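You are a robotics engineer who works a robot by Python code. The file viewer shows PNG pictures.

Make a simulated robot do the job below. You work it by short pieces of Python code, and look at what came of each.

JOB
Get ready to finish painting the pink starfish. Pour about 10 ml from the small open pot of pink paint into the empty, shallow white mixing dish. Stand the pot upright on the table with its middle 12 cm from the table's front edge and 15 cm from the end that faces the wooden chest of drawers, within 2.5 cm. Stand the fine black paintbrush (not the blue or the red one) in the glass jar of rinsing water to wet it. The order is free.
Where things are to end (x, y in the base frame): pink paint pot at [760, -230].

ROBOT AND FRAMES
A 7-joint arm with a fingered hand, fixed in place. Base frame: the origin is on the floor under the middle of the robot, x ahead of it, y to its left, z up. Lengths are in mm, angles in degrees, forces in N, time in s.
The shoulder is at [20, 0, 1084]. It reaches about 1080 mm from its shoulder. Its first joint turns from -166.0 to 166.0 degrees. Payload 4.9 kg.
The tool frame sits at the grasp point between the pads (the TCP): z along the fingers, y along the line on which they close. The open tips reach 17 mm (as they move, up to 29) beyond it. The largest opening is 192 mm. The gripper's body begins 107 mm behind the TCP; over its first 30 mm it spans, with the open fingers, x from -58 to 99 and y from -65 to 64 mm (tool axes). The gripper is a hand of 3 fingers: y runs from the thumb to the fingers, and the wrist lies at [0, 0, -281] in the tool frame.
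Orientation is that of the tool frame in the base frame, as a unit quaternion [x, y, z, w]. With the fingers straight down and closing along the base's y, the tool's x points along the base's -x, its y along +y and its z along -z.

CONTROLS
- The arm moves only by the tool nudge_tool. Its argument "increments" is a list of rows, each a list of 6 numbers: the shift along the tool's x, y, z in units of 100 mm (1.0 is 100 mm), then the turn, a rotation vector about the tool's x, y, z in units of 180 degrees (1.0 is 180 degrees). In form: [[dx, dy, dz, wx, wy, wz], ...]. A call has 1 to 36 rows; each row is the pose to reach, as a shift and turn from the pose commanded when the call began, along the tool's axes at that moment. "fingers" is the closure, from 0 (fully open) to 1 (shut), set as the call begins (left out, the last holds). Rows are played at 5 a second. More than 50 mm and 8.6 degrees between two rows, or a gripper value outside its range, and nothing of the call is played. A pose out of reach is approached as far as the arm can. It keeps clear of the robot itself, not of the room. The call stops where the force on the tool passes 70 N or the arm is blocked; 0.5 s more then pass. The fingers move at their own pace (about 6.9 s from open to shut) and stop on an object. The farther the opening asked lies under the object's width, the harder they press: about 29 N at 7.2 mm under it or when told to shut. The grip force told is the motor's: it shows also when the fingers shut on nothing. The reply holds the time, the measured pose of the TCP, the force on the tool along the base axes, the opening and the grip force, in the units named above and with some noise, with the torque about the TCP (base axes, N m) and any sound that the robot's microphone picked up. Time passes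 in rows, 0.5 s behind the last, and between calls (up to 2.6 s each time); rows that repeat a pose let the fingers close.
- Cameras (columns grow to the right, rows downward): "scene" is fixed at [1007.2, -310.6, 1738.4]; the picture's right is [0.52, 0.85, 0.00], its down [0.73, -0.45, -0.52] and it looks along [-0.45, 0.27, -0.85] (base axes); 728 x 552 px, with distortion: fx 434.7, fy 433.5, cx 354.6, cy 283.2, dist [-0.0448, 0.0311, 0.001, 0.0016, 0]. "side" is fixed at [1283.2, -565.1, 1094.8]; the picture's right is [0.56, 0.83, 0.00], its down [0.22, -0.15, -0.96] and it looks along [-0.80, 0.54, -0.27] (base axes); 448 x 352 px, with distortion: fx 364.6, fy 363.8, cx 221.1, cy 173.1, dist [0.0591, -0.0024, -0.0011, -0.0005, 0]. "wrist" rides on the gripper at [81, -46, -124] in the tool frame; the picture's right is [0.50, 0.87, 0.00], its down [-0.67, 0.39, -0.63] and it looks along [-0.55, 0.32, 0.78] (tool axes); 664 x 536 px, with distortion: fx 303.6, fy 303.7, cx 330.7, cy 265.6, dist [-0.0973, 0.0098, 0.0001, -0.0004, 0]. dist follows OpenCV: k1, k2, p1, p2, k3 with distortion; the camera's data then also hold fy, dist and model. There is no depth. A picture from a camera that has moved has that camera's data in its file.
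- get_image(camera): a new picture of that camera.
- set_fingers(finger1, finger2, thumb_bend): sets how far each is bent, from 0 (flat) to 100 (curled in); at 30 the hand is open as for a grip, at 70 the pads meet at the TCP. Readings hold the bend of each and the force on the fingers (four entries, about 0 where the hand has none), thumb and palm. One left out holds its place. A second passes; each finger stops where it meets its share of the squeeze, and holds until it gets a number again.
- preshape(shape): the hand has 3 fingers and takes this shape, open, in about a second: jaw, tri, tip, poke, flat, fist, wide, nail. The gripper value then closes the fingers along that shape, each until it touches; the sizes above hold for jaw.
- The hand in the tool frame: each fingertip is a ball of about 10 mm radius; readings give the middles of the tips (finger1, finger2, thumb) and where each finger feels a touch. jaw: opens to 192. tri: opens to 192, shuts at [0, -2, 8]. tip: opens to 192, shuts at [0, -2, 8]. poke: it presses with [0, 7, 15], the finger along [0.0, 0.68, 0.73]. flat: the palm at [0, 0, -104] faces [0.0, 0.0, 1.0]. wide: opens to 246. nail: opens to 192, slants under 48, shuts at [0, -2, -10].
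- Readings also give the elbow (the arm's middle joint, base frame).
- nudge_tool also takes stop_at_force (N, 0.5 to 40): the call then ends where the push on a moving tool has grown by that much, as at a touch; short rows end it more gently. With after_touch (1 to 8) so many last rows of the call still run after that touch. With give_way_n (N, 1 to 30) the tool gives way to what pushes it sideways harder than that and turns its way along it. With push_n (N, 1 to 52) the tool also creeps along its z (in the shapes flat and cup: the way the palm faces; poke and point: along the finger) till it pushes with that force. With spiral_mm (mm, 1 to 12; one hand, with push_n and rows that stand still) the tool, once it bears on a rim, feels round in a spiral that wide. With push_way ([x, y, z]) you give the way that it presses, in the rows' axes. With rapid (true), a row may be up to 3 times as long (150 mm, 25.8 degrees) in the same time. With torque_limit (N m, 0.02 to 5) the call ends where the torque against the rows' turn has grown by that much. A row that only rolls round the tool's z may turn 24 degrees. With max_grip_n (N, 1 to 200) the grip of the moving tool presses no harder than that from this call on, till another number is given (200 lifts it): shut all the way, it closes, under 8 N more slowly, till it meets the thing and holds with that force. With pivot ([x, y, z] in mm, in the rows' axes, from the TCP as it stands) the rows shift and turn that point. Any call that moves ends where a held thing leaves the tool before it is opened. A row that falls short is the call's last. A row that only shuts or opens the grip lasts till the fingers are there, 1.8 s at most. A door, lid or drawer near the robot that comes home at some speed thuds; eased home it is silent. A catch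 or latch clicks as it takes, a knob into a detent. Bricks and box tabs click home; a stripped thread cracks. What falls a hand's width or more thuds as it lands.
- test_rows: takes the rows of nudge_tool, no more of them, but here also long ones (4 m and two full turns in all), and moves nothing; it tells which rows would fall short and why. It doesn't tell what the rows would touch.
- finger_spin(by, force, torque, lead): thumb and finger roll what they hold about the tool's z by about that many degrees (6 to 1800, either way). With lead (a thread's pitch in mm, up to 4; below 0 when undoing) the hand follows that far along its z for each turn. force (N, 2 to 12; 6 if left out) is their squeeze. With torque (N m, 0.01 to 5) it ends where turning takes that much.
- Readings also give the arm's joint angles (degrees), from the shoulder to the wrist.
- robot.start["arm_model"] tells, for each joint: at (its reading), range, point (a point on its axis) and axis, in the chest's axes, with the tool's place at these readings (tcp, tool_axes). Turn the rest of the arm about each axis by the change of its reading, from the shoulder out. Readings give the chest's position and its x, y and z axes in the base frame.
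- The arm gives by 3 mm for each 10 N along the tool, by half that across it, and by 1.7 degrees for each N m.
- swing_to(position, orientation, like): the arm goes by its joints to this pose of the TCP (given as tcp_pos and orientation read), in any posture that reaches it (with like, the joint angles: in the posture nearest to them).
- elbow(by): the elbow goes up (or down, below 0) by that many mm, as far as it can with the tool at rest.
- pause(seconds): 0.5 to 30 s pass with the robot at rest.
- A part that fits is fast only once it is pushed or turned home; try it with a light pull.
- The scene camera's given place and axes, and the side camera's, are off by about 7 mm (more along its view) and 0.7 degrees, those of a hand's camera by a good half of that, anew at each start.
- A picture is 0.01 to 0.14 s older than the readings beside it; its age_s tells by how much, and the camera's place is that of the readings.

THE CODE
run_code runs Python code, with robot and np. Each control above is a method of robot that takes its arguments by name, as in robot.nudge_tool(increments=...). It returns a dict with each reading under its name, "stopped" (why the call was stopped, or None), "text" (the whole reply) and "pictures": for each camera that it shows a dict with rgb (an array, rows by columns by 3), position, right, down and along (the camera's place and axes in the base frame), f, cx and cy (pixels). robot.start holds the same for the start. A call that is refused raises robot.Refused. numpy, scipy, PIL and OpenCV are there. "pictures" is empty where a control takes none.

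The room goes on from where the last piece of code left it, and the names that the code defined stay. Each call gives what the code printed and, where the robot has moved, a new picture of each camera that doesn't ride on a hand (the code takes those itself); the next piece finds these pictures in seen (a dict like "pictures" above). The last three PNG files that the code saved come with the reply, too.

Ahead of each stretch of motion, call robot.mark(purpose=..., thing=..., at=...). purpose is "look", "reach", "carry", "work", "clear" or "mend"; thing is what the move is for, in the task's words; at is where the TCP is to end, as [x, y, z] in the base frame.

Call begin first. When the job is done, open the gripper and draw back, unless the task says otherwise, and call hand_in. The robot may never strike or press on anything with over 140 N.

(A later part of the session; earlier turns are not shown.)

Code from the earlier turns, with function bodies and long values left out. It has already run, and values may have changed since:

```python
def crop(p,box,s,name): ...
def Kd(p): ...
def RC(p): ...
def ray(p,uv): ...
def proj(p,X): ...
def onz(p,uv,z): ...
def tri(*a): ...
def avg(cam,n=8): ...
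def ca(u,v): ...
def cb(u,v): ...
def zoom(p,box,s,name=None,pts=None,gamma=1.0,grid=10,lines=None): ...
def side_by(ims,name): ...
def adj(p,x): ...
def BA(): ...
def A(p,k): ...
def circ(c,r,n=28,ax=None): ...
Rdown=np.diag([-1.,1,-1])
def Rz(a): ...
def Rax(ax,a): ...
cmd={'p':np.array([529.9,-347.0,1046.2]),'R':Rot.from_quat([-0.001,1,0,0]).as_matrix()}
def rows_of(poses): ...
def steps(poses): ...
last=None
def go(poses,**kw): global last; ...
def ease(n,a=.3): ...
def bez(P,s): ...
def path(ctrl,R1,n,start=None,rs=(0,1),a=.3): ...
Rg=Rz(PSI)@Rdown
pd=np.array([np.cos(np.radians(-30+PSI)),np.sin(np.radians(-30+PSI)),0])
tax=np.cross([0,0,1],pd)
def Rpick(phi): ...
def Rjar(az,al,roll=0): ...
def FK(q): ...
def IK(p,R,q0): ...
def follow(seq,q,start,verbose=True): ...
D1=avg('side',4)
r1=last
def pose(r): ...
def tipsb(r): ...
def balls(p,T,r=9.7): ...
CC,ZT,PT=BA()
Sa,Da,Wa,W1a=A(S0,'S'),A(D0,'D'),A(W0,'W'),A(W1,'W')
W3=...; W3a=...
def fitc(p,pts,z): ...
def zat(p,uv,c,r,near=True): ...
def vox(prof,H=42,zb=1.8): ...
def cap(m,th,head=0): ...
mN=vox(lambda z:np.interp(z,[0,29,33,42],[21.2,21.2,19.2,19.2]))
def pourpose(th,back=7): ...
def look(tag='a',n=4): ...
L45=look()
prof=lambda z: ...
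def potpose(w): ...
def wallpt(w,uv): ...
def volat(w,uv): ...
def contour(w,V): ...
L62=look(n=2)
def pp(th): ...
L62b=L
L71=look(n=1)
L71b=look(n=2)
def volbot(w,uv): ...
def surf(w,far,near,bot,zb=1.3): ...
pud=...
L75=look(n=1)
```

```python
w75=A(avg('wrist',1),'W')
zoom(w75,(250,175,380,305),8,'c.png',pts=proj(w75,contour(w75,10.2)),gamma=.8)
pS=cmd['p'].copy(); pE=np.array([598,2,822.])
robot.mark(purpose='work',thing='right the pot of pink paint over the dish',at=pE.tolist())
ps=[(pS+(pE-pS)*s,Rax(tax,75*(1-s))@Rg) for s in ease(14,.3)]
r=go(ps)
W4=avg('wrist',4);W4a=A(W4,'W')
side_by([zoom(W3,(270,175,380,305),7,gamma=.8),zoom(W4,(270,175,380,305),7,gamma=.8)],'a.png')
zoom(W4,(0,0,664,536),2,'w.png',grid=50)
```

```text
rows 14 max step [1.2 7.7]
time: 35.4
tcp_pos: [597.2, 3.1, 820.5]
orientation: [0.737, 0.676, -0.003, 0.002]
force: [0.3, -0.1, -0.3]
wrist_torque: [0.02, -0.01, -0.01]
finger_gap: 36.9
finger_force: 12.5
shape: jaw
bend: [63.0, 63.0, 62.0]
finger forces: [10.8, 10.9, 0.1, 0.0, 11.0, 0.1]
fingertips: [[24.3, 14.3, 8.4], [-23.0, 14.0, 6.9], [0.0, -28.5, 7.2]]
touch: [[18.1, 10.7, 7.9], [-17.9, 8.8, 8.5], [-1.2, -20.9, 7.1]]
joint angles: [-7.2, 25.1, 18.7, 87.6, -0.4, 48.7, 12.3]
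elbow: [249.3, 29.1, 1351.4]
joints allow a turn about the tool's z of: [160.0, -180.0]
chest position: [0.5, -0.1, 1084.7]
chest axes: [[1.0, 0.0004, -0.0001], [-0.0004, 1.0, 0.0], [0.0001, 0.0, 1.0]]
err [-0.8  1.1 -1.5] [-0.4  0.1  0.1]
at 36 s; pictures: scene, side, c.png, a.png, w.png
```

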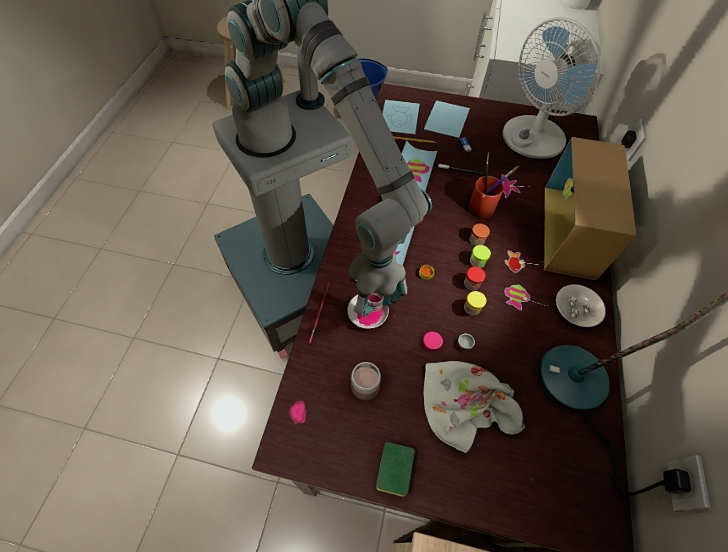

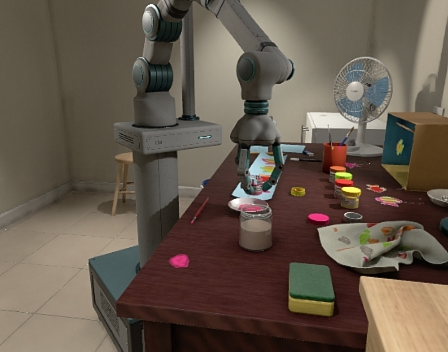

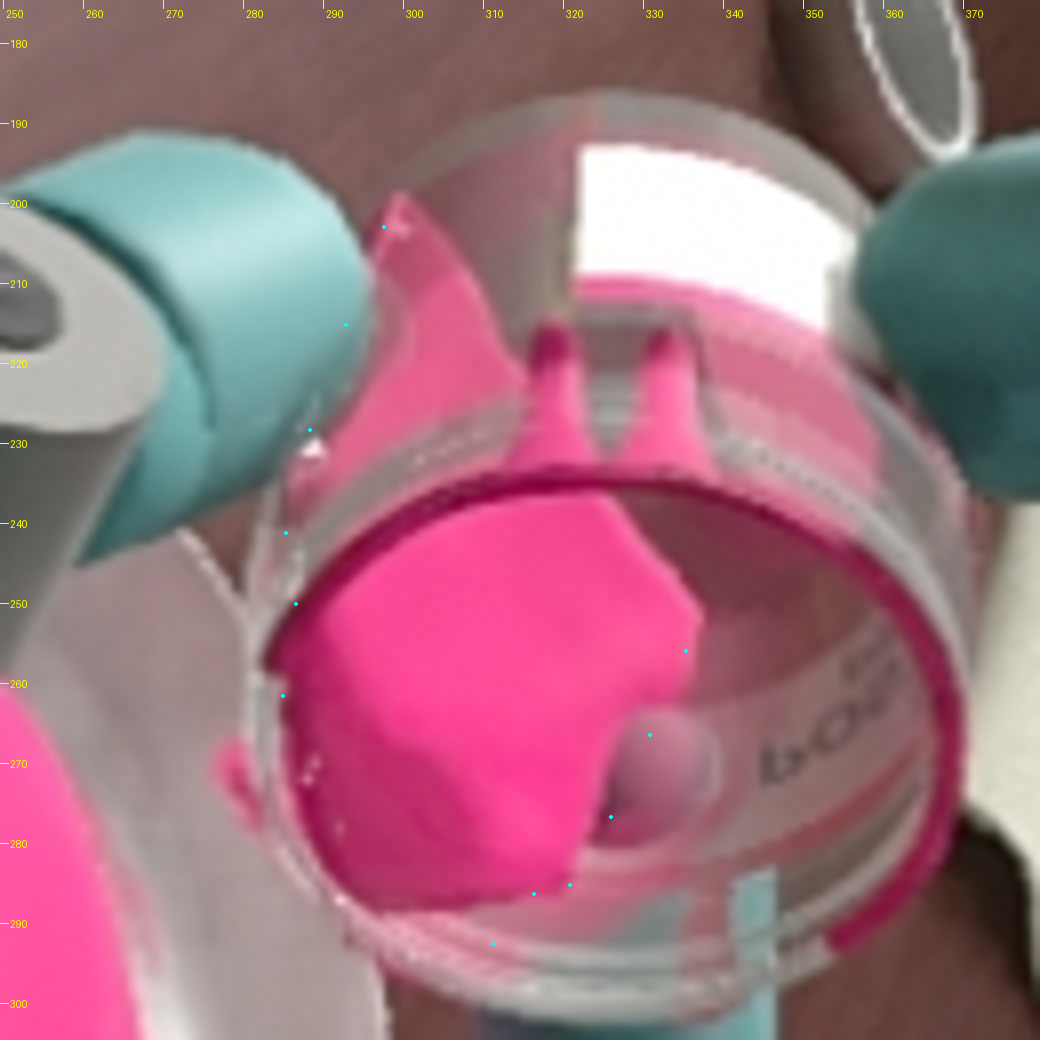

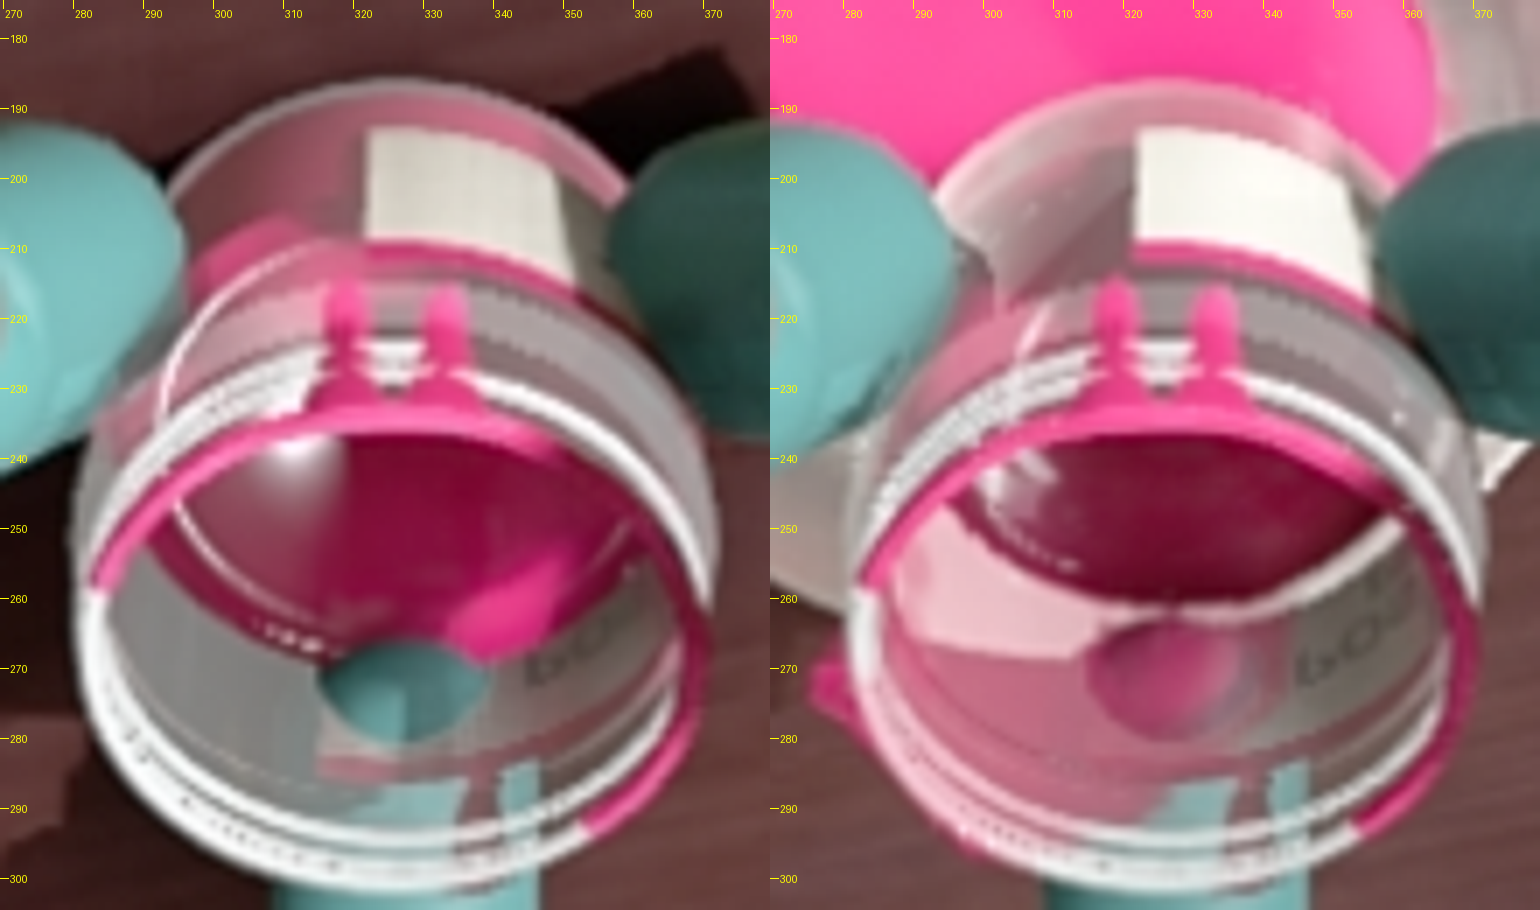

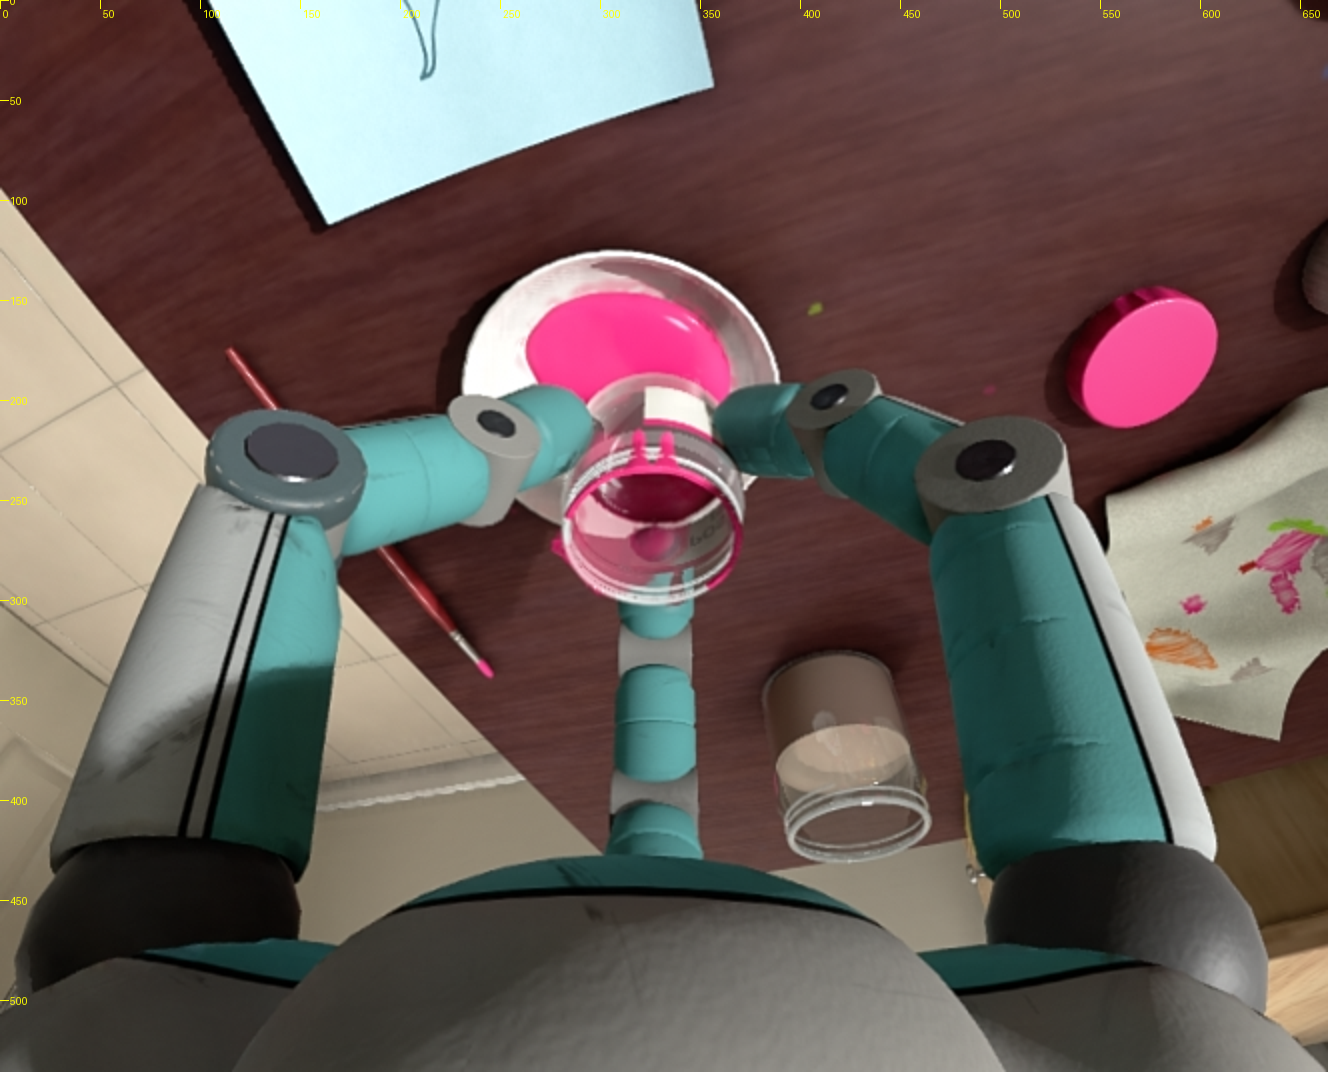

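```python
z0=wallpt(W3a,(326,270.6))[1]; z1=wallpt(W4a,(326,261.2))[1]; print('levels',z0,z1,'ml',np.pi*2.11**2*(z0-z1)/10)
goal=np.array([759.5,-230.5,776]); Rp=Rz(-102)@Rdown
robot.mark(purpose='carry',thing='pink paint pot to its place on the table',at=goal.tolist())
ps=path([[610,-130,835],[690,-240,845],[759.5,-230.5,835],[759.5,-230.5,785]],Rp,15)
print('least distance to jar',min(np.linalg.norm(p[:2]-PT['jar'][:2]) for p,_ in ps))
r=go(ps)
if r['stopped'] is None:
    r=go([(cmd['p']-[0,0,dz],Rp) for dz in(3,6,8,10,11.5,13)],stop_at_force=2.5)
W5=avg('wrist',4);W5a=A(W5,'W');D5=A(avg('side',4),'D')
zoom(W5,(0,0,664,536),2,'w.png',grid=50)
zoom(D5,(160,180,290,290),8,'a.png',pts=proj(D5,circ([*goal[:2],ZT],22.5)),gamma=.7)
```

```text
levels 16.841803512001015 8.128531565259154 ml 12.186978701532036
least distance to jar 100.90766935022431
rows 15 max step [31.3  0.7]
time: 39.0
tcp_pos: [758.9, -230.6, 783.3]
orientation: [0.777, 0.63, 0.001, 0.001]
force: [0.5, 0.5, -0.1]
wrist_torque: [-0.01, 0.0, -0.01]
finger_gap: 36.9
finger_force: 11.5
shape: jaw
bend: [63.0, 63.0, 62.0]
finger forces: [10.6, 10.6, 0.0, 0.0, 11.0, 0.0]
fingertips: [[24.3, 14.3, 8.4], [-23.0, 14.0, 6.9], [0.0, -28.5, 7.2]]
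touch: [[17.6, 9.4, 7.9], [-18.2, 8.5, 8.4], [-1.2, -20.5, 7.8]]
joint angles: [12.3, 71.6, 1.7, 34.3, 0.1, 72.2, -0.2]
elbow: [369.9, -75.6, 1153.4]
joints allow a turn about the tool's z of: [170.0, -170.0]
chest position: [0.5, -0.1, 1084.7]
chest axes: [[1.0, 0.0004, -0.0001], [-0.0004, 1.0, 0.0], [0.0001, 0.0, 1.0]]
err [-0.6 -0.1 -1.7] [-0.  -0.2  0.1]
rows 6 max step [3. 0.]
time: 40.8
tcp_pos: [759.8, -230.6, 775.8]
orientation: [0.777, 0.63, 0.001, 0.001]
force: [0.4, 0.5, 0.9]
wrist_torque: [-0.01, -0.01, 0.01]
finger_gap: 37.3
finger_force: 12.8
shape: jaw
bend: [63.0, 63.0, 62.0]
finger forces: [11.2, 11.0, 0.0, 0.0, 11.6, 0.1]
fingertips: [[24.3, 14.3, 8.4], [-23.0, 14.0, 6.9], [0.0, -28.5, 7.2]]
touch: [[18.4, 10.6, 7.6], [-18.1, 8.3, 7.7], [-1.8, -21.1, 7.6]]
joint angles: [12.3, 72.6, 1.6, 33.7, 0.1, 71.9, -0.2]
elbow: [371.0, -77.1, 1151.6]
joints allow a turn about the tool's z of: [170.0, -170.0]
chest position: [0.5, -0.1, 1084.7]
chest axes: [[1.0, 0.0004, -0.0001], [-0.0004, 1.0, 0.0], [0.0001, 0.0, 1.0]]
stopped in row 6: the force on the tool changed by as much as was asked; the commanded pose now lies on the row's line, as far along as the tool got
err [0. 0. 0.] [ 0.  0. -0.]
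at 41 s; pictures: scene, side, w.png, a.png
```

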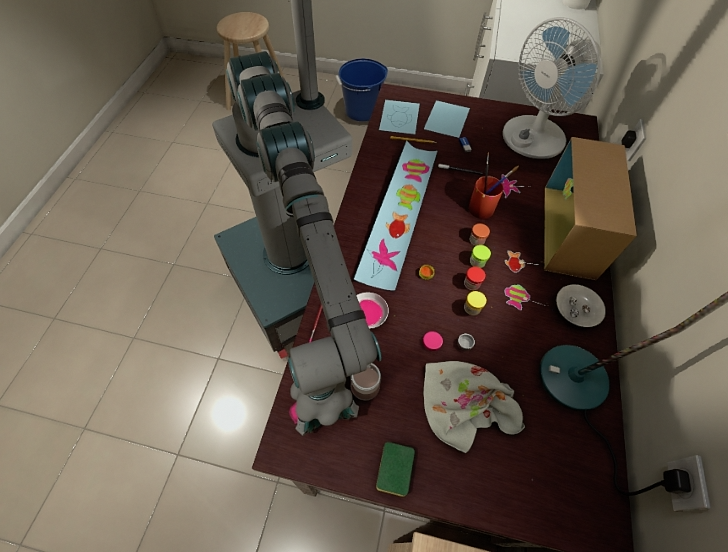

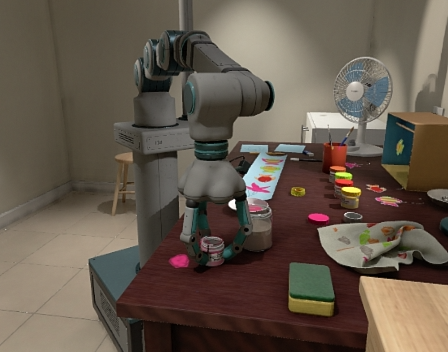

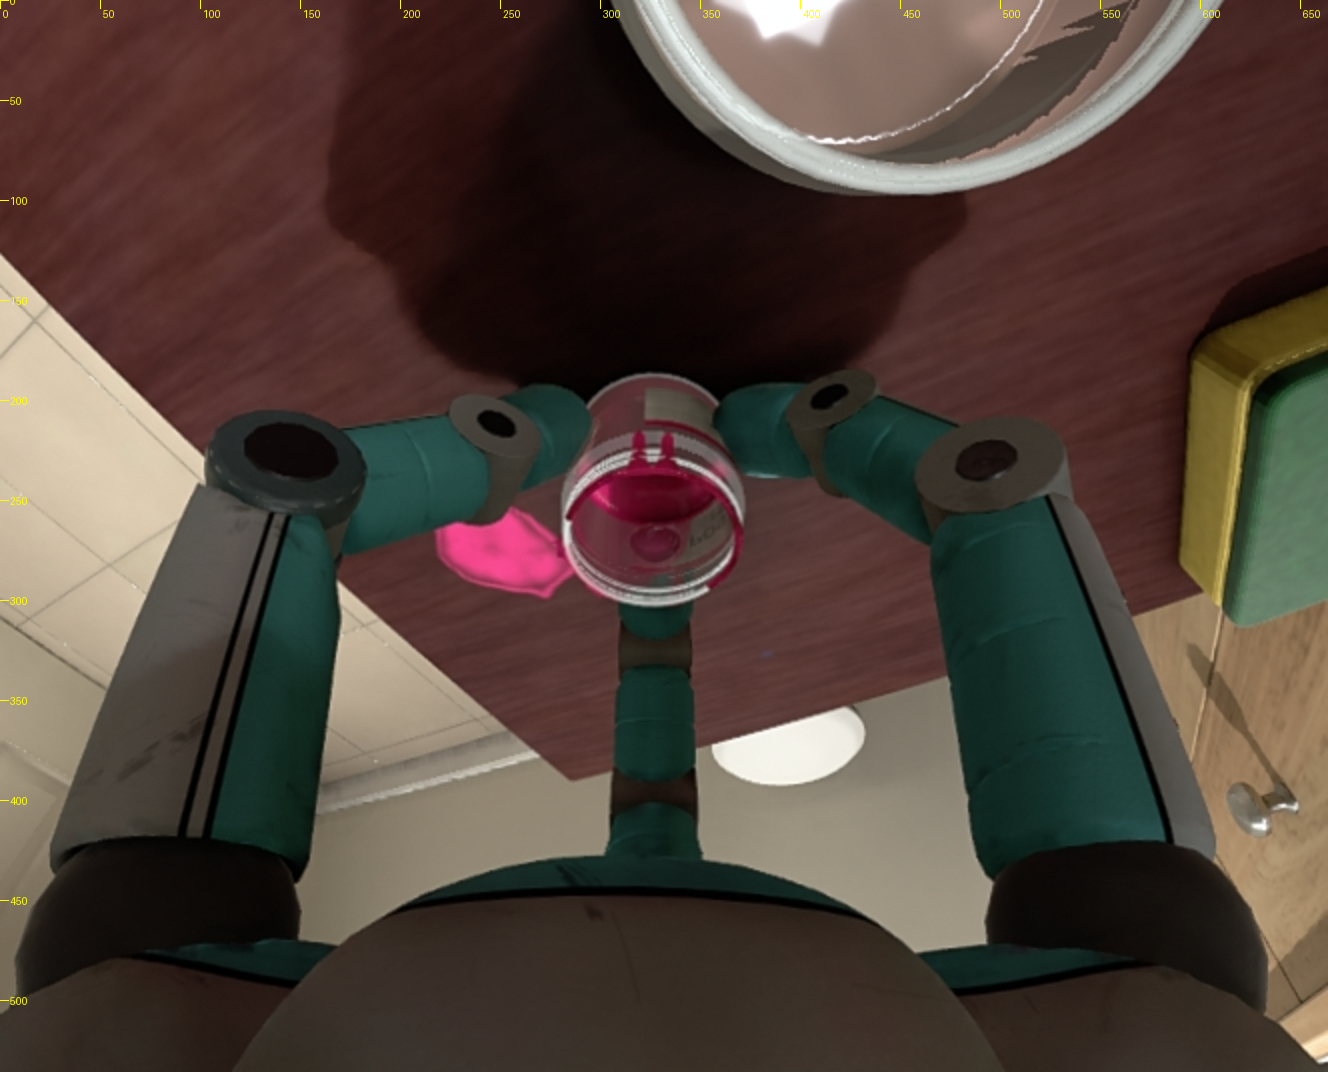

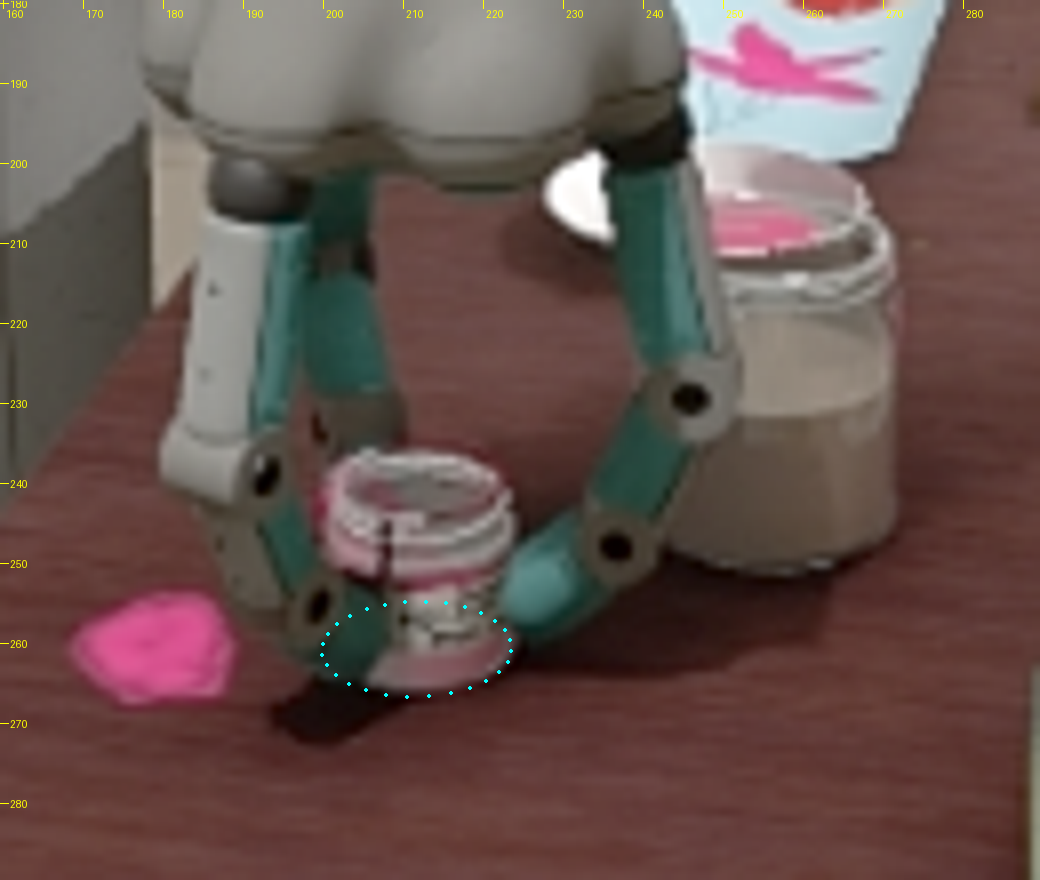

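```python
r5=last
im=W5['rgb'].astype(int); print([(v,im[v,326].tolist()) for v in range(257,266)]); print([(v,W3['rgb'][v,345].tolist(),im[v,345].tolist()) for v in range(254,271,1)])
def inplane(cam,r,uv,ang,off):
    p,R=pose(r); e=R@np.array([np.cos(np.radians(ang)),np.sin(np.radians(ang)),0]); nrm=np.cross(R[:,2],e); o,v=ray(cam,uv)
    if (o-p)@nrm<0: nrm=-nrm
    X=o+v*((p+off*nrm-o)@nrm)/(v@nrm); return np.array([(X-p)@e,(X-p)@R[:,2]])
print('bend63 side',[inplane(D5,r5,u,30,12) for u in[(245.8,229.3),(236.6,248),(240,196)]],'wrist',[inplane(W5a,r5,u,30,12) for u in[(492.5,230),(414,198)]])
print('bend54 side',[inplane(A(D1,'D'),r1,u,30,12) for u in[(333.7,155),(328,170.2)]],'wrist',[inplane(W1a,r1,u,30,12) for u in[(542,219),(459.5,180)]])
print('joint size',[inplane(D5,r5,u,30,11) for u in[(251.5,229.3),(245.8,235),(241.5,248),(236.6,253)]])
# brush line from two planes
def plane(cam,a,b):
    o,v1=ray(cam,a);_,v2=ray(cam,b);n=np.cross(v1,v2);return n/np.linalg.norm(n),o
nS,oS=plane(Sa,(487.9,152),(484.4,192)); nD,oD=plane(Da,(327.7,124.5),(330.6,144))
dd=np.cross(nS,nD);dd/=np.linalg.norm(dd)*np.sign(dd[2]);print(dd*100,np.degrees(np.arccos(abs(nS@nD))))
cup=tri((Sa,(489,185.8)),(Da,(334.8,143.9)))[0];print('cup',cup)
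print(fitc(Sa,[(475.2,184),(478,178.5),(487,175.5),(495,177.5),(502.5,188),(498,194.5),(491,196),(484,194.3),(478,190)],850))
for z in(850,860,880,900):
    print(z,[ (lambda X:X)(np.linalg.solve(np.array([nS,nD,[0,0,1]]),[nS@oS,nD@oD,z]))])
print('jar W5',[fitc(W5a,[(330,0),(350,32),(380,60),(410,76),(450,83),(490,76),(530,57),(560,33),(587,2)],z) for z in(824,826,828)])
print('jar W4',[fitc(W4a,[(395,416),(405,405),(430,400),(455,403),(463,410),(455,422),(430,429),(405,427)],z) for z in(824,826,828)])
```

```text
[(257, [64, 4, 16]), (258, [59, 3, 14]), (259, [54, 2, 11]), (260, [52, 0, 10]), (261, [69, 14, 26]), (262, [80, 22, 34]), (263, [80, 24, 36]), (264, [88, 35, 47]), (265, [84, 31, 45])]
[(254, [147, 15, 67], [60, 5, 14]), (255, [158, 13, 72], [55, 3, 11]), (256, [177, 19, 84], [54, 1, 10]), (257, [198, 29, 99], [64, 8, 17]), (258, [212, 36, 108], [68, 14, 23]), (259, [219, 41, 113], [74, 30, 36]), (260, [221, 42, 114], [76, 44, 45]), (261, [219, 40, 112], [74, 48, 47]), (262, [216, 36, 110], [75, 52, 50]), (263, [211, 32, 107], [76, 52, 50]), (264, [206, 28, 103], [76, 52, 49]), (265, [196, 27, 99], [76, 53, 50]), (266, [179, 33, 94], [75, 55, 51]), (267, [146, 42, 80], [73, 55, 51]), (268, [100, 43, 60], [66, 49, 45]), (269, [73, 47, 49], [60, 46, 41]), (270, [66, 52, 50], [59, 46, 42])]
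bend63 side [array([ 64.3, -48. ]), array([ 48.1, -10. ]), array([  53.1, -110.7])] wrist [array([ 63.7, -50.3]), array([ 47.6, -14.2])]
bend54 side [array([ 76.2, -52.1]), array([ 65.2, -12.2])] wrist [array([ 76.3, -53. ]), array([ 65.6, -14.9])]
joint size [array([ 74.4, -48.1]), array([ 64.4, -36.4]), array([ 57. , -10.1]), array([48.1,  0.6])]
[-35.8   9.7  92.9] 4.960700798226782
cup [471.9 468.3 851.1]
([470.38, 469.83, 38.69], 0.54)
850 [array([443.3, 480.5, 850. ])]
860 [array([439.4, 481.6, 860. ])]
880 [array([431.7, 483.7, 880. ])]
900 [array([424. , 485.8, 900. ])]
jar W5 [([752.29, -118.3, 29.81], 0.12), ([751.82, -119.06, 29.01], 0.12), ([751.35, -119.81, 28.21], 0.12)]
jar W4 [([759.02, -126.79, 31.42], 1.48), ([755.75, -123.31, 30.9], 1.46), ([752.48, -119.83, 30.37], 1.43)]
at 41 s; pictures: none, as the robot has not moved
```

```python
from scipy.spatial import cKDTree
def handpts(rt):
    f=lambda a,b,c:np.interp(rt,[10,28,48],[a,b,c])
    J=[(50,-112,13),(f(52.5,64,76.3),f(-47.5,-49.5,-52.5),13.5),(f(32,47.8,65.4),f(-11,-12.5,-13.5),13),(rt,7.8,11)]
    out=[]
    for ang in(30,150,-90):
        e=np.array([np.cos(np.radians(ang)),np.sin(np.radians(ang))])
        for a,b in zip(J,J[1:]):
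            for t in np.linspace(0,1,9):
                q=np.array(a)*(1-t)+np.array(b)*t; out.append([*(e*q[0]),q[1],q[2]])
    out+=[[0,0,-150,66],[81,-46,-130,24],[0,0,-210,45],[0,0,-281,70]]
    return np.array(out)
def cyl(c,r,z0,z1): return np.vstack([circ([c[0],c[1],z],r,120) for z in np.arange(z1,z0,-2)])
cupc=np.array([471,469.2]);btip=PT['btip'].copy()
d=np.array([-.49,.25,.835]);d/=np.linalg.norm(d);h=np.cross(d,[0,0,1]);h/=np.linalg.norm(h);n_=np.cross(d,h)
bl0=PT['bluetip'];e=(bl0[:2]-cupc)/np.linalg.norm(bl0[:2]-cupc);bl1=np.r_[cupc-e*32,756]
Tcup=cKDTree(np.vstack([cyl(cupc,39,750,851),cyl(cupc,36,750,851)]));Tblue=cKDTree(np.linspace(bl0,bl1,100))
Tpots=cKDTree(np.vstack([cyl(c,24,750,797) for c in[(555,387),(607,333),(660,280),(720,233)]]))
def clr(T,p,R,rt):
    H=handpts(rt); return (T.query(p+H[:,:3]@R.T)[0]-H[:,3]).min()
def pickpose(phi,s,flip=False,yo=-5):
    R=Rpick(phi)@(Rz(180) if flip else np.eye(3)); return btip-s*d-R@np.array([0,yo,7.8]),R
for flip in(False,True):
  for phi in(0,10,20,30,45,60,90):
    print(flip,phi,[(s,round(min(clr(Tcup,pickpose(phi,s,flip)[0]-b*Rpick(phi)[:,2],pickpose(phi,s,flip)[1],25) for b in(0,10,20,30,45)),1)) for s in(32,36,40,44,48)],'blue',round(clr(Tblue,*pickpose(phi,42,flip),25)-4,1))
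jar=np.array([751.8,-118.8,826]);Tjar=cKDTree(np.vstack([cyl(jar,28,812,826.5),cyl(jar,32,812,826.5),cyl(jar,34.5,750,812)]))
for al in(10,20,30,40):
  for roll in(-15,0,15,30):
    R=Rjar(0,al,roll);best=None
    for dx in range(-20,21,4):
      for dy in range(-16,17,4):
        for z in np.arange(825,880,1.):
            p=np.array([jar[0]+dx,jar[1]+dy,z])
            if clr(Tjar,p,R,22)>3: break
        tp=p+R@[42,-4,7.8]
        if np.linalg.norm(tp[:2]-jar[:2])<20 and(best is None or tp[2]<best[0][2]): best=(tp,dx,dy,z)
    print(al,roll,'tilt',np.degrees(np.arccos(-R[2,0])).round(),'tip',best[0]-jar,best[1:])
```

```text
False 0 [(32, np.float64(-2.3)), (36, np.float64(-5.4)), (40, np.float64(-8.7)), (44, np.float64(-11.8)), (48, np.float64(-12.3))] blue 24.0
False 10 [(32, np.float64(0.4)), (36, np.float64(-2.7)), (40, np.float64(-5.8)), (44, np.float64(-9.2)), (48, np.float64(-12.2))] blue 21.7
False 20 [(32, np.float64(3.6)), (36, np.float64(0.4)), (40, np.float64(-2.9)), (44, np.float64(-6.2)), (48, np.float64(-9.6))] blue 18.9
False 30 [(32, np.float64(6.8)), (36, np.float64(3.3)), (40, np.float64(0.1)), (44, np.float64(-3.3)), (48, np.float64(-6.8))] blue 15.7
False 45 [(32, np.float64(9.9)), (36, np.float64(6.9)), (40, np.float64(3.5)), (44, np.float64(-0.2)), (48, np.float64(-3.7))] blue 9.9
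False 60 [(32, np.float64(7.3)), (36, np.float64(4.4)), (40, np.float64(1.5)), (44, np.float64(-1.5)), (48, np.float64(-3.7))] blue 2.8
False 90 [(32, np.float64(-1.7)), (36, np.float64(-4.3)), (40, np.float64(-6.1)), (44, np.float64(-8.4)), (48, np.float64(-10.7))] blue -12.6
True 0 [(32, np.float64(7.8)), (36, np.float64(5.6)), (40, np.float64(3.4)), (44, np.float64(1.3)), (48, np.float64(-1.0))] blue 37.1
True 10 [(32, np.float64(6.8)), (36, np.float64(4.7)), (40, np.float64(2.6)), (44, np.float64(0.4)), (48, np.float64(-1.6))] blue 34.5
True 20 [(32, np.float64(5.3)), (36, np.float64(3.3)), (40, np.float64(1.3)), (44, np.float64(-0.8)), (48, np.float64(-2.8))] blue 32.2
True 30 [(32, np.float64(3.3)), (36, np.float64(1.4)), (40, np.float64(-0.5)), (44, np.float64(-2.3)), (48, np.float64(-4.3))] blue 29.7
True 45 [(32, np.float64(-0.6)), (36, np.float64(-2.3)), (40, np.float64(-4.0)), (44, np.float64(-5.7)), (48, np.float64(-7.3))] blue 23.5
True 60 [(32, np.float64(-5.6)), (36, np.float64(-7.2)), (40, np.float64(-8.9)), (44, np.float64(-10.5)), (48, np.float64(-11.8))] blue 14.4
True 90 [(32, np.float64(-1.7)), (36, np.float64(-4.3)), (40, np.float64(-6.1)), (44, np.float64(-8.4)), (48, np.float64(-10.7))] blue -6.8
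10 -15 tilt 18.0 tip [-19.2   1.3   6.7] (-20, 16, np.float64(873.0))
10 0 tilt 10.0 tip [-15.6  12.   -1.7] (-16, 16, np.float64(867.0))
10 15 tilt 18.0 tip [-11.5  15.   -4.3] (-12, 8, np.float64(864.0))
10 30 tilt 31.0 tip [-19.    5.5  -6.1] (-20, -12, np.float64(859.0))
20 -15 tilt 25.0 tip [-18.2   1.3   6.2] (-12, 16, np.float64(872.0))
20 0 tilt 20.0 tip [-15.   12.   -1.1] (-8, 16, np.float64(867.0))
20 15 tilt 25.0 tip [-14.9  11.   -4.8] (-8, 4, np.float64(863.0))
20 30 tilt 36.0 tip [-13.8  13.5  -7.7] (-8, -4, np.float64(857.0))
30 -15 tilt 33.0 tip [-17.    1.3   4.9] (-4, 16, np.float64(869.0))
30 0 tilt 30.0 tip [-18.2   8.   -1.3] (-4, 12, np.float64(865.0))
30 15 tilt 33.0 tip [-6.  19.  -5.9] (8, 12, np.float64(860.0))
30 30 tilt 41.0 tip [ 3.6  1.5 -9.1] (16, -16, np.float64(854.0))
40 -15 tilt 42.0 tip [  0.6 -18.7   2.7] (20, -4, np.float64(864.0))
40 0 tilt 40.0 tip [ -1.  -16.   -3.2] (20, -12, np.float64(860.0))
40 15 tilt 42.0 tip [-0.8 -9.  -7.9] (20, -16, np.float64(855.0))
40 30 tilt 48.0 tip [ 1.3  1.5 -8.4] (20, -16, np.float64(852.0))
at 41 s; pictures: none, as the robot has not moved
```

```python
cmd['p']=np.array([759.5,-230.5,776.0]);cmd['R']=Rp
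pk,Rk=pickpose(45,39); pre=pk-50*Rk[:,2]+[0,0,4]
ps=path([[759.5,-230.5,930],[759.5,-230.5,960],[600,100,1020],pre-110*Rk[:,2],pre],Rk,28,rs=(.09,.95),a=.28)
print(steps(ps),robot.test_rows(increments=rows_of(ps))['text'])
Tpot=cKDTree(cyl(goal,22.5,750,792))
print('pot',[round(clr(Tpot,p,R,41)) for p,R in ps[:8]],'jar',min(clr(Tjar,p,R,41) for p,R in ps),'cup',min(clr(Tcup,p,R,41) for p,R in ps),'pots',min(clr(Tpots,p,R,41) for p,R in ps),'blue',min(clr(Tblue,p,R,41) for p,R in ps))
print(np.array([p for p,_ in ps])[:9],pre,pk)
```

```text
(np.float64(42.985743070360506), np.float64(4.717926650719893)) every row is in reach
fingertips at the last pose, as now bent (base frame): [[438.0, 461.0, 927.0], [462.0, 449.0, 887.0], [415.0, 439.0, 891.0]]
pot [8, 7, 7, 12, 32, 59, 89, 109] jar 33.45446256041392 cup 16.5350302587084 pots 79.20096014010849 blue 49.58742041273155
[[ 759.5 -230.5  777.7]
 [ 759.5 -230.5  783.8]
 [ 759.5 -230.4  795.7]
 [ 759.3 -230.   814.3]
 [ 758.2 -227.9  839.7]
 [ 754.5 -220.2  870.7]
 [ 745.  -200.8  901.4]
 [ 729.8 -170.   925.1]
 [ 712.1 -134.3  941. ]] [440.8 442.7 906. ] [430.6 487.6 882.6]
at 41 s; pictures: scene, side
```

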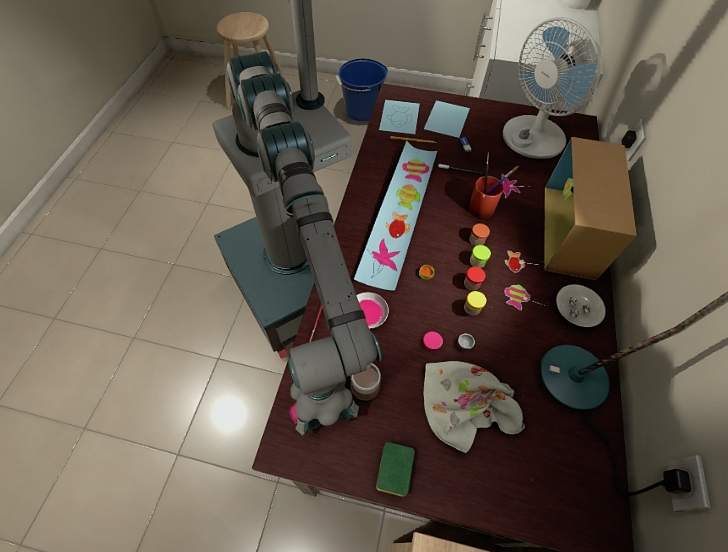

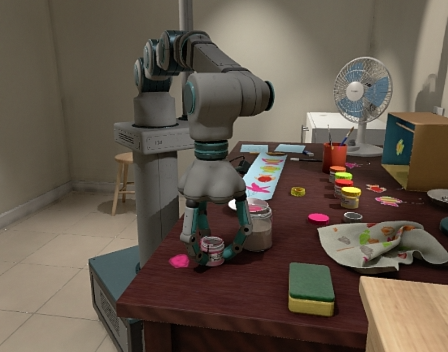

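```python
robot.mark(purpose='clear',thing='pink paint pot',at=cmd['p'].tolist())
r=go([(cmd['p'],cmd['R'])],fingers=0.675)
if r['finger_gap']>58:
    robot.mark(purpose='reach',thing='fine black paintbrush',at=pk.round(1).tolist())
    r=go(ps); r6=r
    W6=avg('wrist');W6a=A(W6,'W');S6=A(avg('scene'),'S');D6=A(avg('side'),'D')
    M=np.vstack([circ([*cupc,851],38),[btip-s*d for s in range(0,100,10)],[PT['bluetip']]])
    zoom(W6,(0,0,664,536),2,'w.png',grid=50,pts=proj(W6a,M))
    side_by([zoom(S6,(440,130,540,230),8,gamma=.7),zoom(D6,(290,95,370,185),9,gamma=.7)],'a.png')
```

```text
rows 1 max step [0. 0.]
time: 42.0
tcp_pos: [759.7, -229.3, 775.0]
orientation: [0.777, 0.63, 0.001, 0.001]
force: [0.2, 0.1, 0.2]
mean force: [-0.15, -0.02, 0.85]
wrist_torque: [0.04, -0.02, -0.01]
finger_gap: 62.2
finger_force: 0.0
shape: jaw
bend: [57.0, 57.0, 57.0]
finger forces: [0.0, 0.1, 0.0, 0.1, 0.0, 0.1]
fingertips: [[35.1, 20.2, 8.4], [-36.3, 19.9, 8.5], [0.4, -40.3, 8.4]]
joint angles: [12.2, 72.6, 1.6, 33.8, 0.1, 71.8, -0.2]
elbow: [371.0, -77.1, 1151.6]
joints allow a turn about the tool's z of: [170.0, -170.0]
chest position: [0.5, -0.1, 1084.7]
chest axes: [[1.0, 0.0004, -0.0001], [-0.0004, 1.0, 0.0], [0.0001, 0.0, 1.0]]
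err [ 0.2  1.2 -1. ] [-0.  -0.2  0.1]
rows 28 max step [43.   4.7]
time: 47.9
tcp_pos: [438.5, 443.2, 905.4]
orientation: [0.367, 0.749, 0.428, -0.346]
force: [-0.6, -1.3, -0.5]
wrist_torque: [0.01, 0.0, -0.01]
finger_gap: 62.3
finger_force: 0.1
shape: jaw
bend: [57.0, 57.0, 57.0]
finger forces: [0.0, 0.0, 0.0, 0.1, 0.0, 0.0]
fingertips: [[35.1, 20.2, 8.4], [-36.3, 19.9, 8.5], [0.4, -40.3, 8.4]]
joint angles: [-23.0, 24.3, 25.7, 85.5, 80.1, 66.8, -66.3]
elbow: [238.0, 92.4, 1332.8]
joints allow a turn about the tool's z of: [240.0, -110.0]
chest position: [0.5, 0.0, 1084.7]
chest axes: [[1.0, 0.0005, -0.0001], [-0.0005, 1.0, -0.0001], [0.0001, 0.0001, 1.0]]
err [-2.3  0.5 -0.6] [-0.3 -0.   0. ]
at 48 s; pictures: scene, side, w.png, a.png
```

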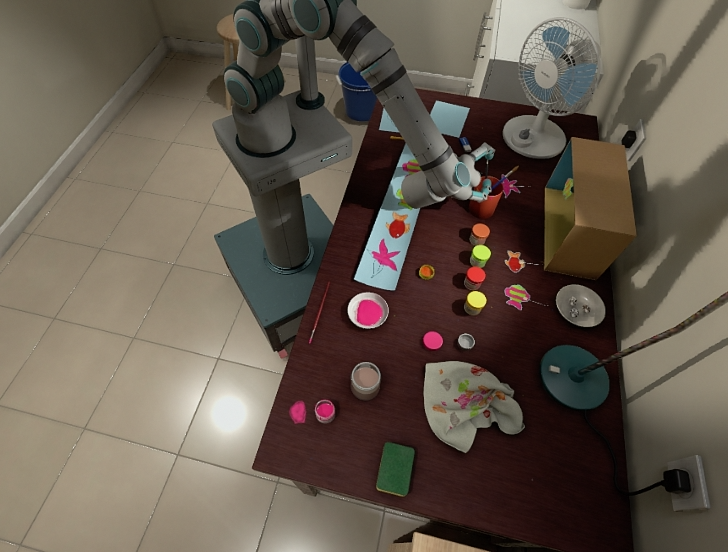

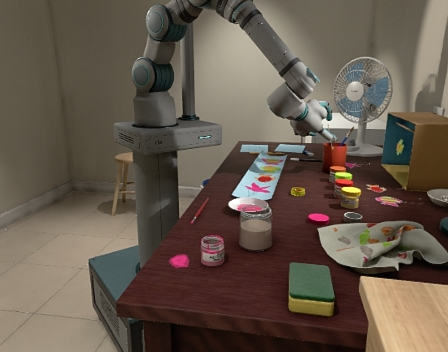

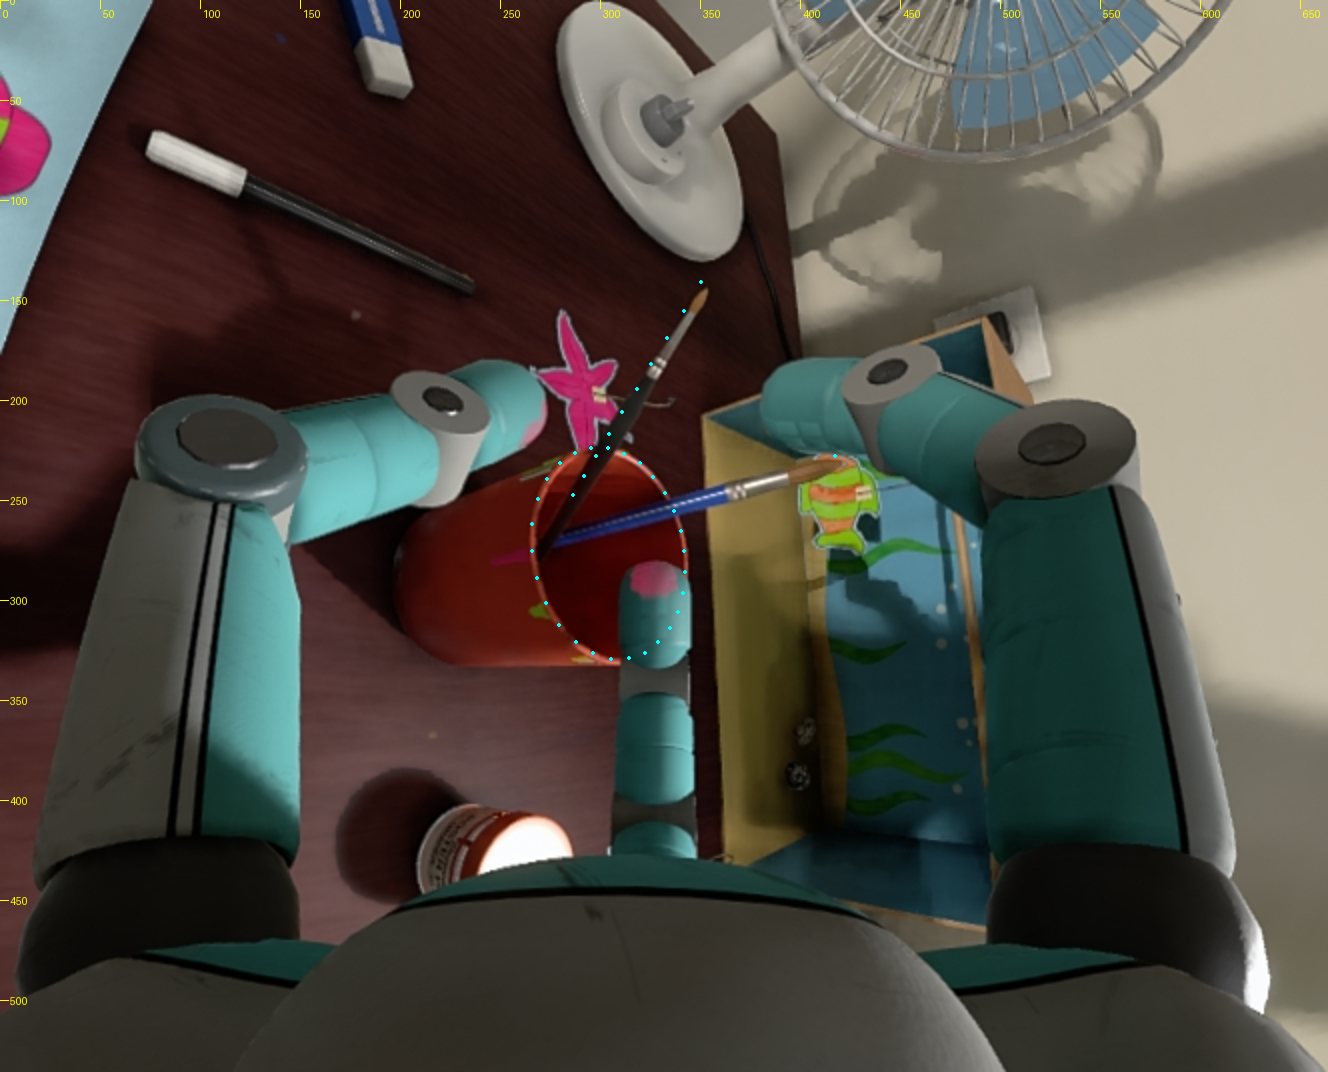

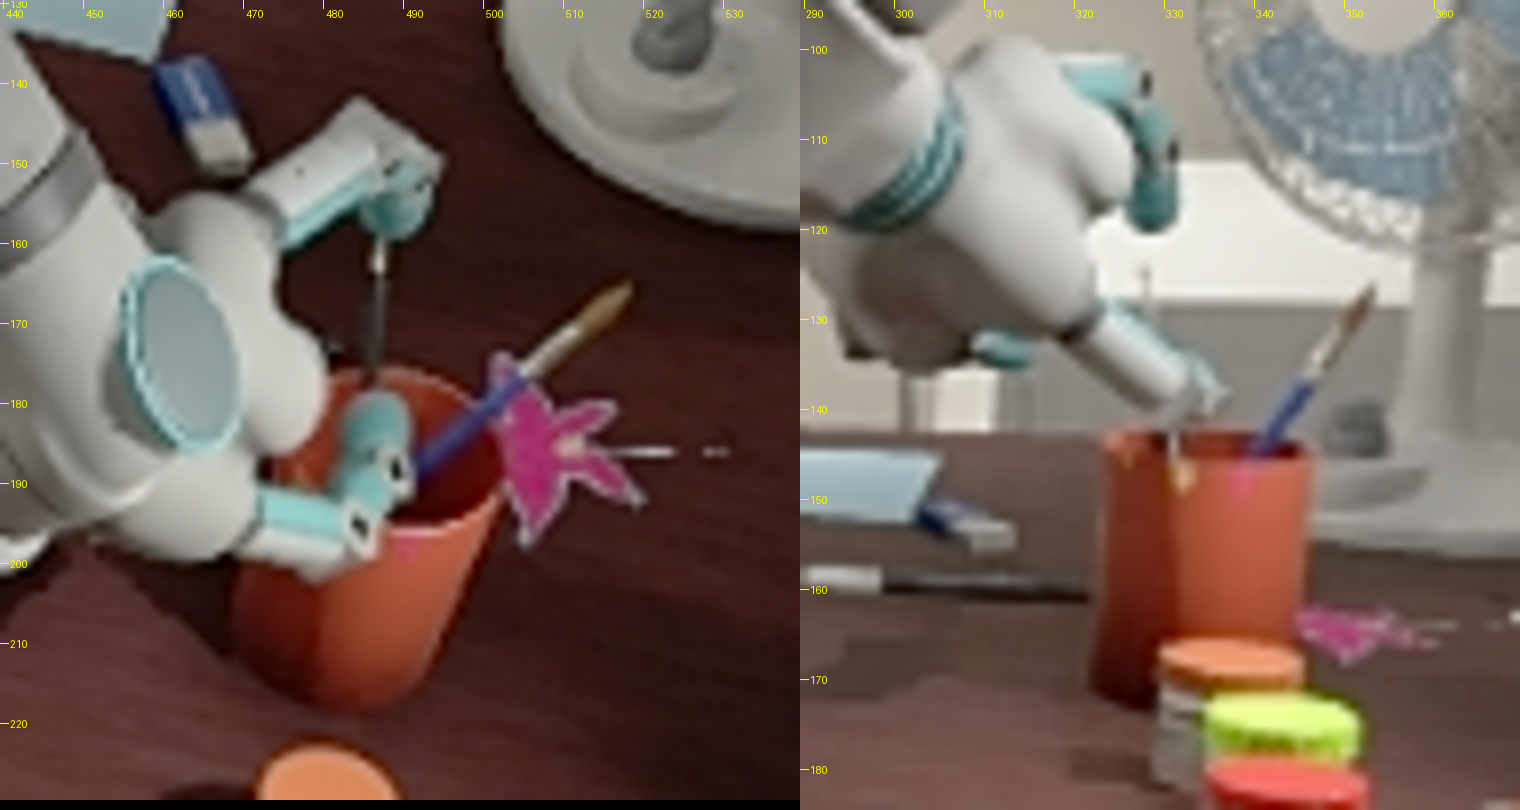

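```python
zoom(W6,(250,130,370,290),7,'a.png',gamma=.55)
t6=tipsb(r6);print(proj(S6,t6),proj(D6,t6),proj(W6a,t6))
print('tip',tri((Sa,(488.2,151.3)),(Da,(327.7,124)),(W6a,(353.3,143.8))))
print('fer',tri((Sa,(486.8,163.7)),(Da,(328.9,132.3)),(W6a,(326.5,187))))
print('blue',tri((Sa,(518.5,165.3)),(Da,(353.3,126.2)),(W6a,(422,230.5))))
nW,oW=plane(W6a,(353.3,143.8),(272,274))
for z in(757,820,851,880,910):
    print(z,np.linalg.solve(np.array([nS,nW,[0,0,1]]),[nS@oS,nW@oW,z]),np.linalg.solve(np.array([nD,nW,[0,0,1]]),[nD@oD,nW@oW,z]))
nb,ob=plane(W6a,(422,230.5),(280,270.5));nb2,ob2=plane(Sa,(518.5,165.3),(486,192.3));nb3,ob3=plane(Da,(353.3,126.2),(340.5,144.7))
for z in(757,800,851,908):
    print('blue',z,np.linalg.solve(np.array([nb,nb2,[0,0,1]]),[nb@ob,nb2@ob2,z]),np.linalg.solve(np.array([nb,nb3,[0,0,1]]),[nb@ob,nb3@ob3,z]))
```

```text
[[488.8 154.5]
 [486.3 181.1]
 [467.3 165.5]] [[328.4 117.5]
 [331.6 136.4]
 [313.6 132. ]] [[398.4 197.2]
 [325.8 289.7]
 [255.1 196.9]]
tip (array([407.3, 501.1, 911.3]), [1.1, 0.9, 0.8])
fer (array([423.2, 492.3, 883.8]), [1.2, 0.8, 1.6])
blue (array([490.8, 536. , 910.9]), [0.4, 1.9, 1.6])
757 [496.4 454.  757. ] [497.1 450.1 757. ]
820 [460.6 471.8 820. ] [460.9 470.5 820. ]
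851 [443.  480.5 851. ] [443.  480.5 851. ]
880 [426.6 488.7 880. ] [426.3 489.8 880. ]
910 [409.5 497.1 910. ] [409.1 499.5 910. ]
blue 757 [449.6 439.2 757. ] [451.7 443.6 757. ]
blue 800 [461.2 466.1 800. ] [462.7 469.4 800. ]
blue 851 [474.8 497.9 851. ] [475.8 500.  851. ]
blue 908 [490.1 533.6 908. ] [490.4 534.2 908. ]
at 48 s; pictures: a.png
```

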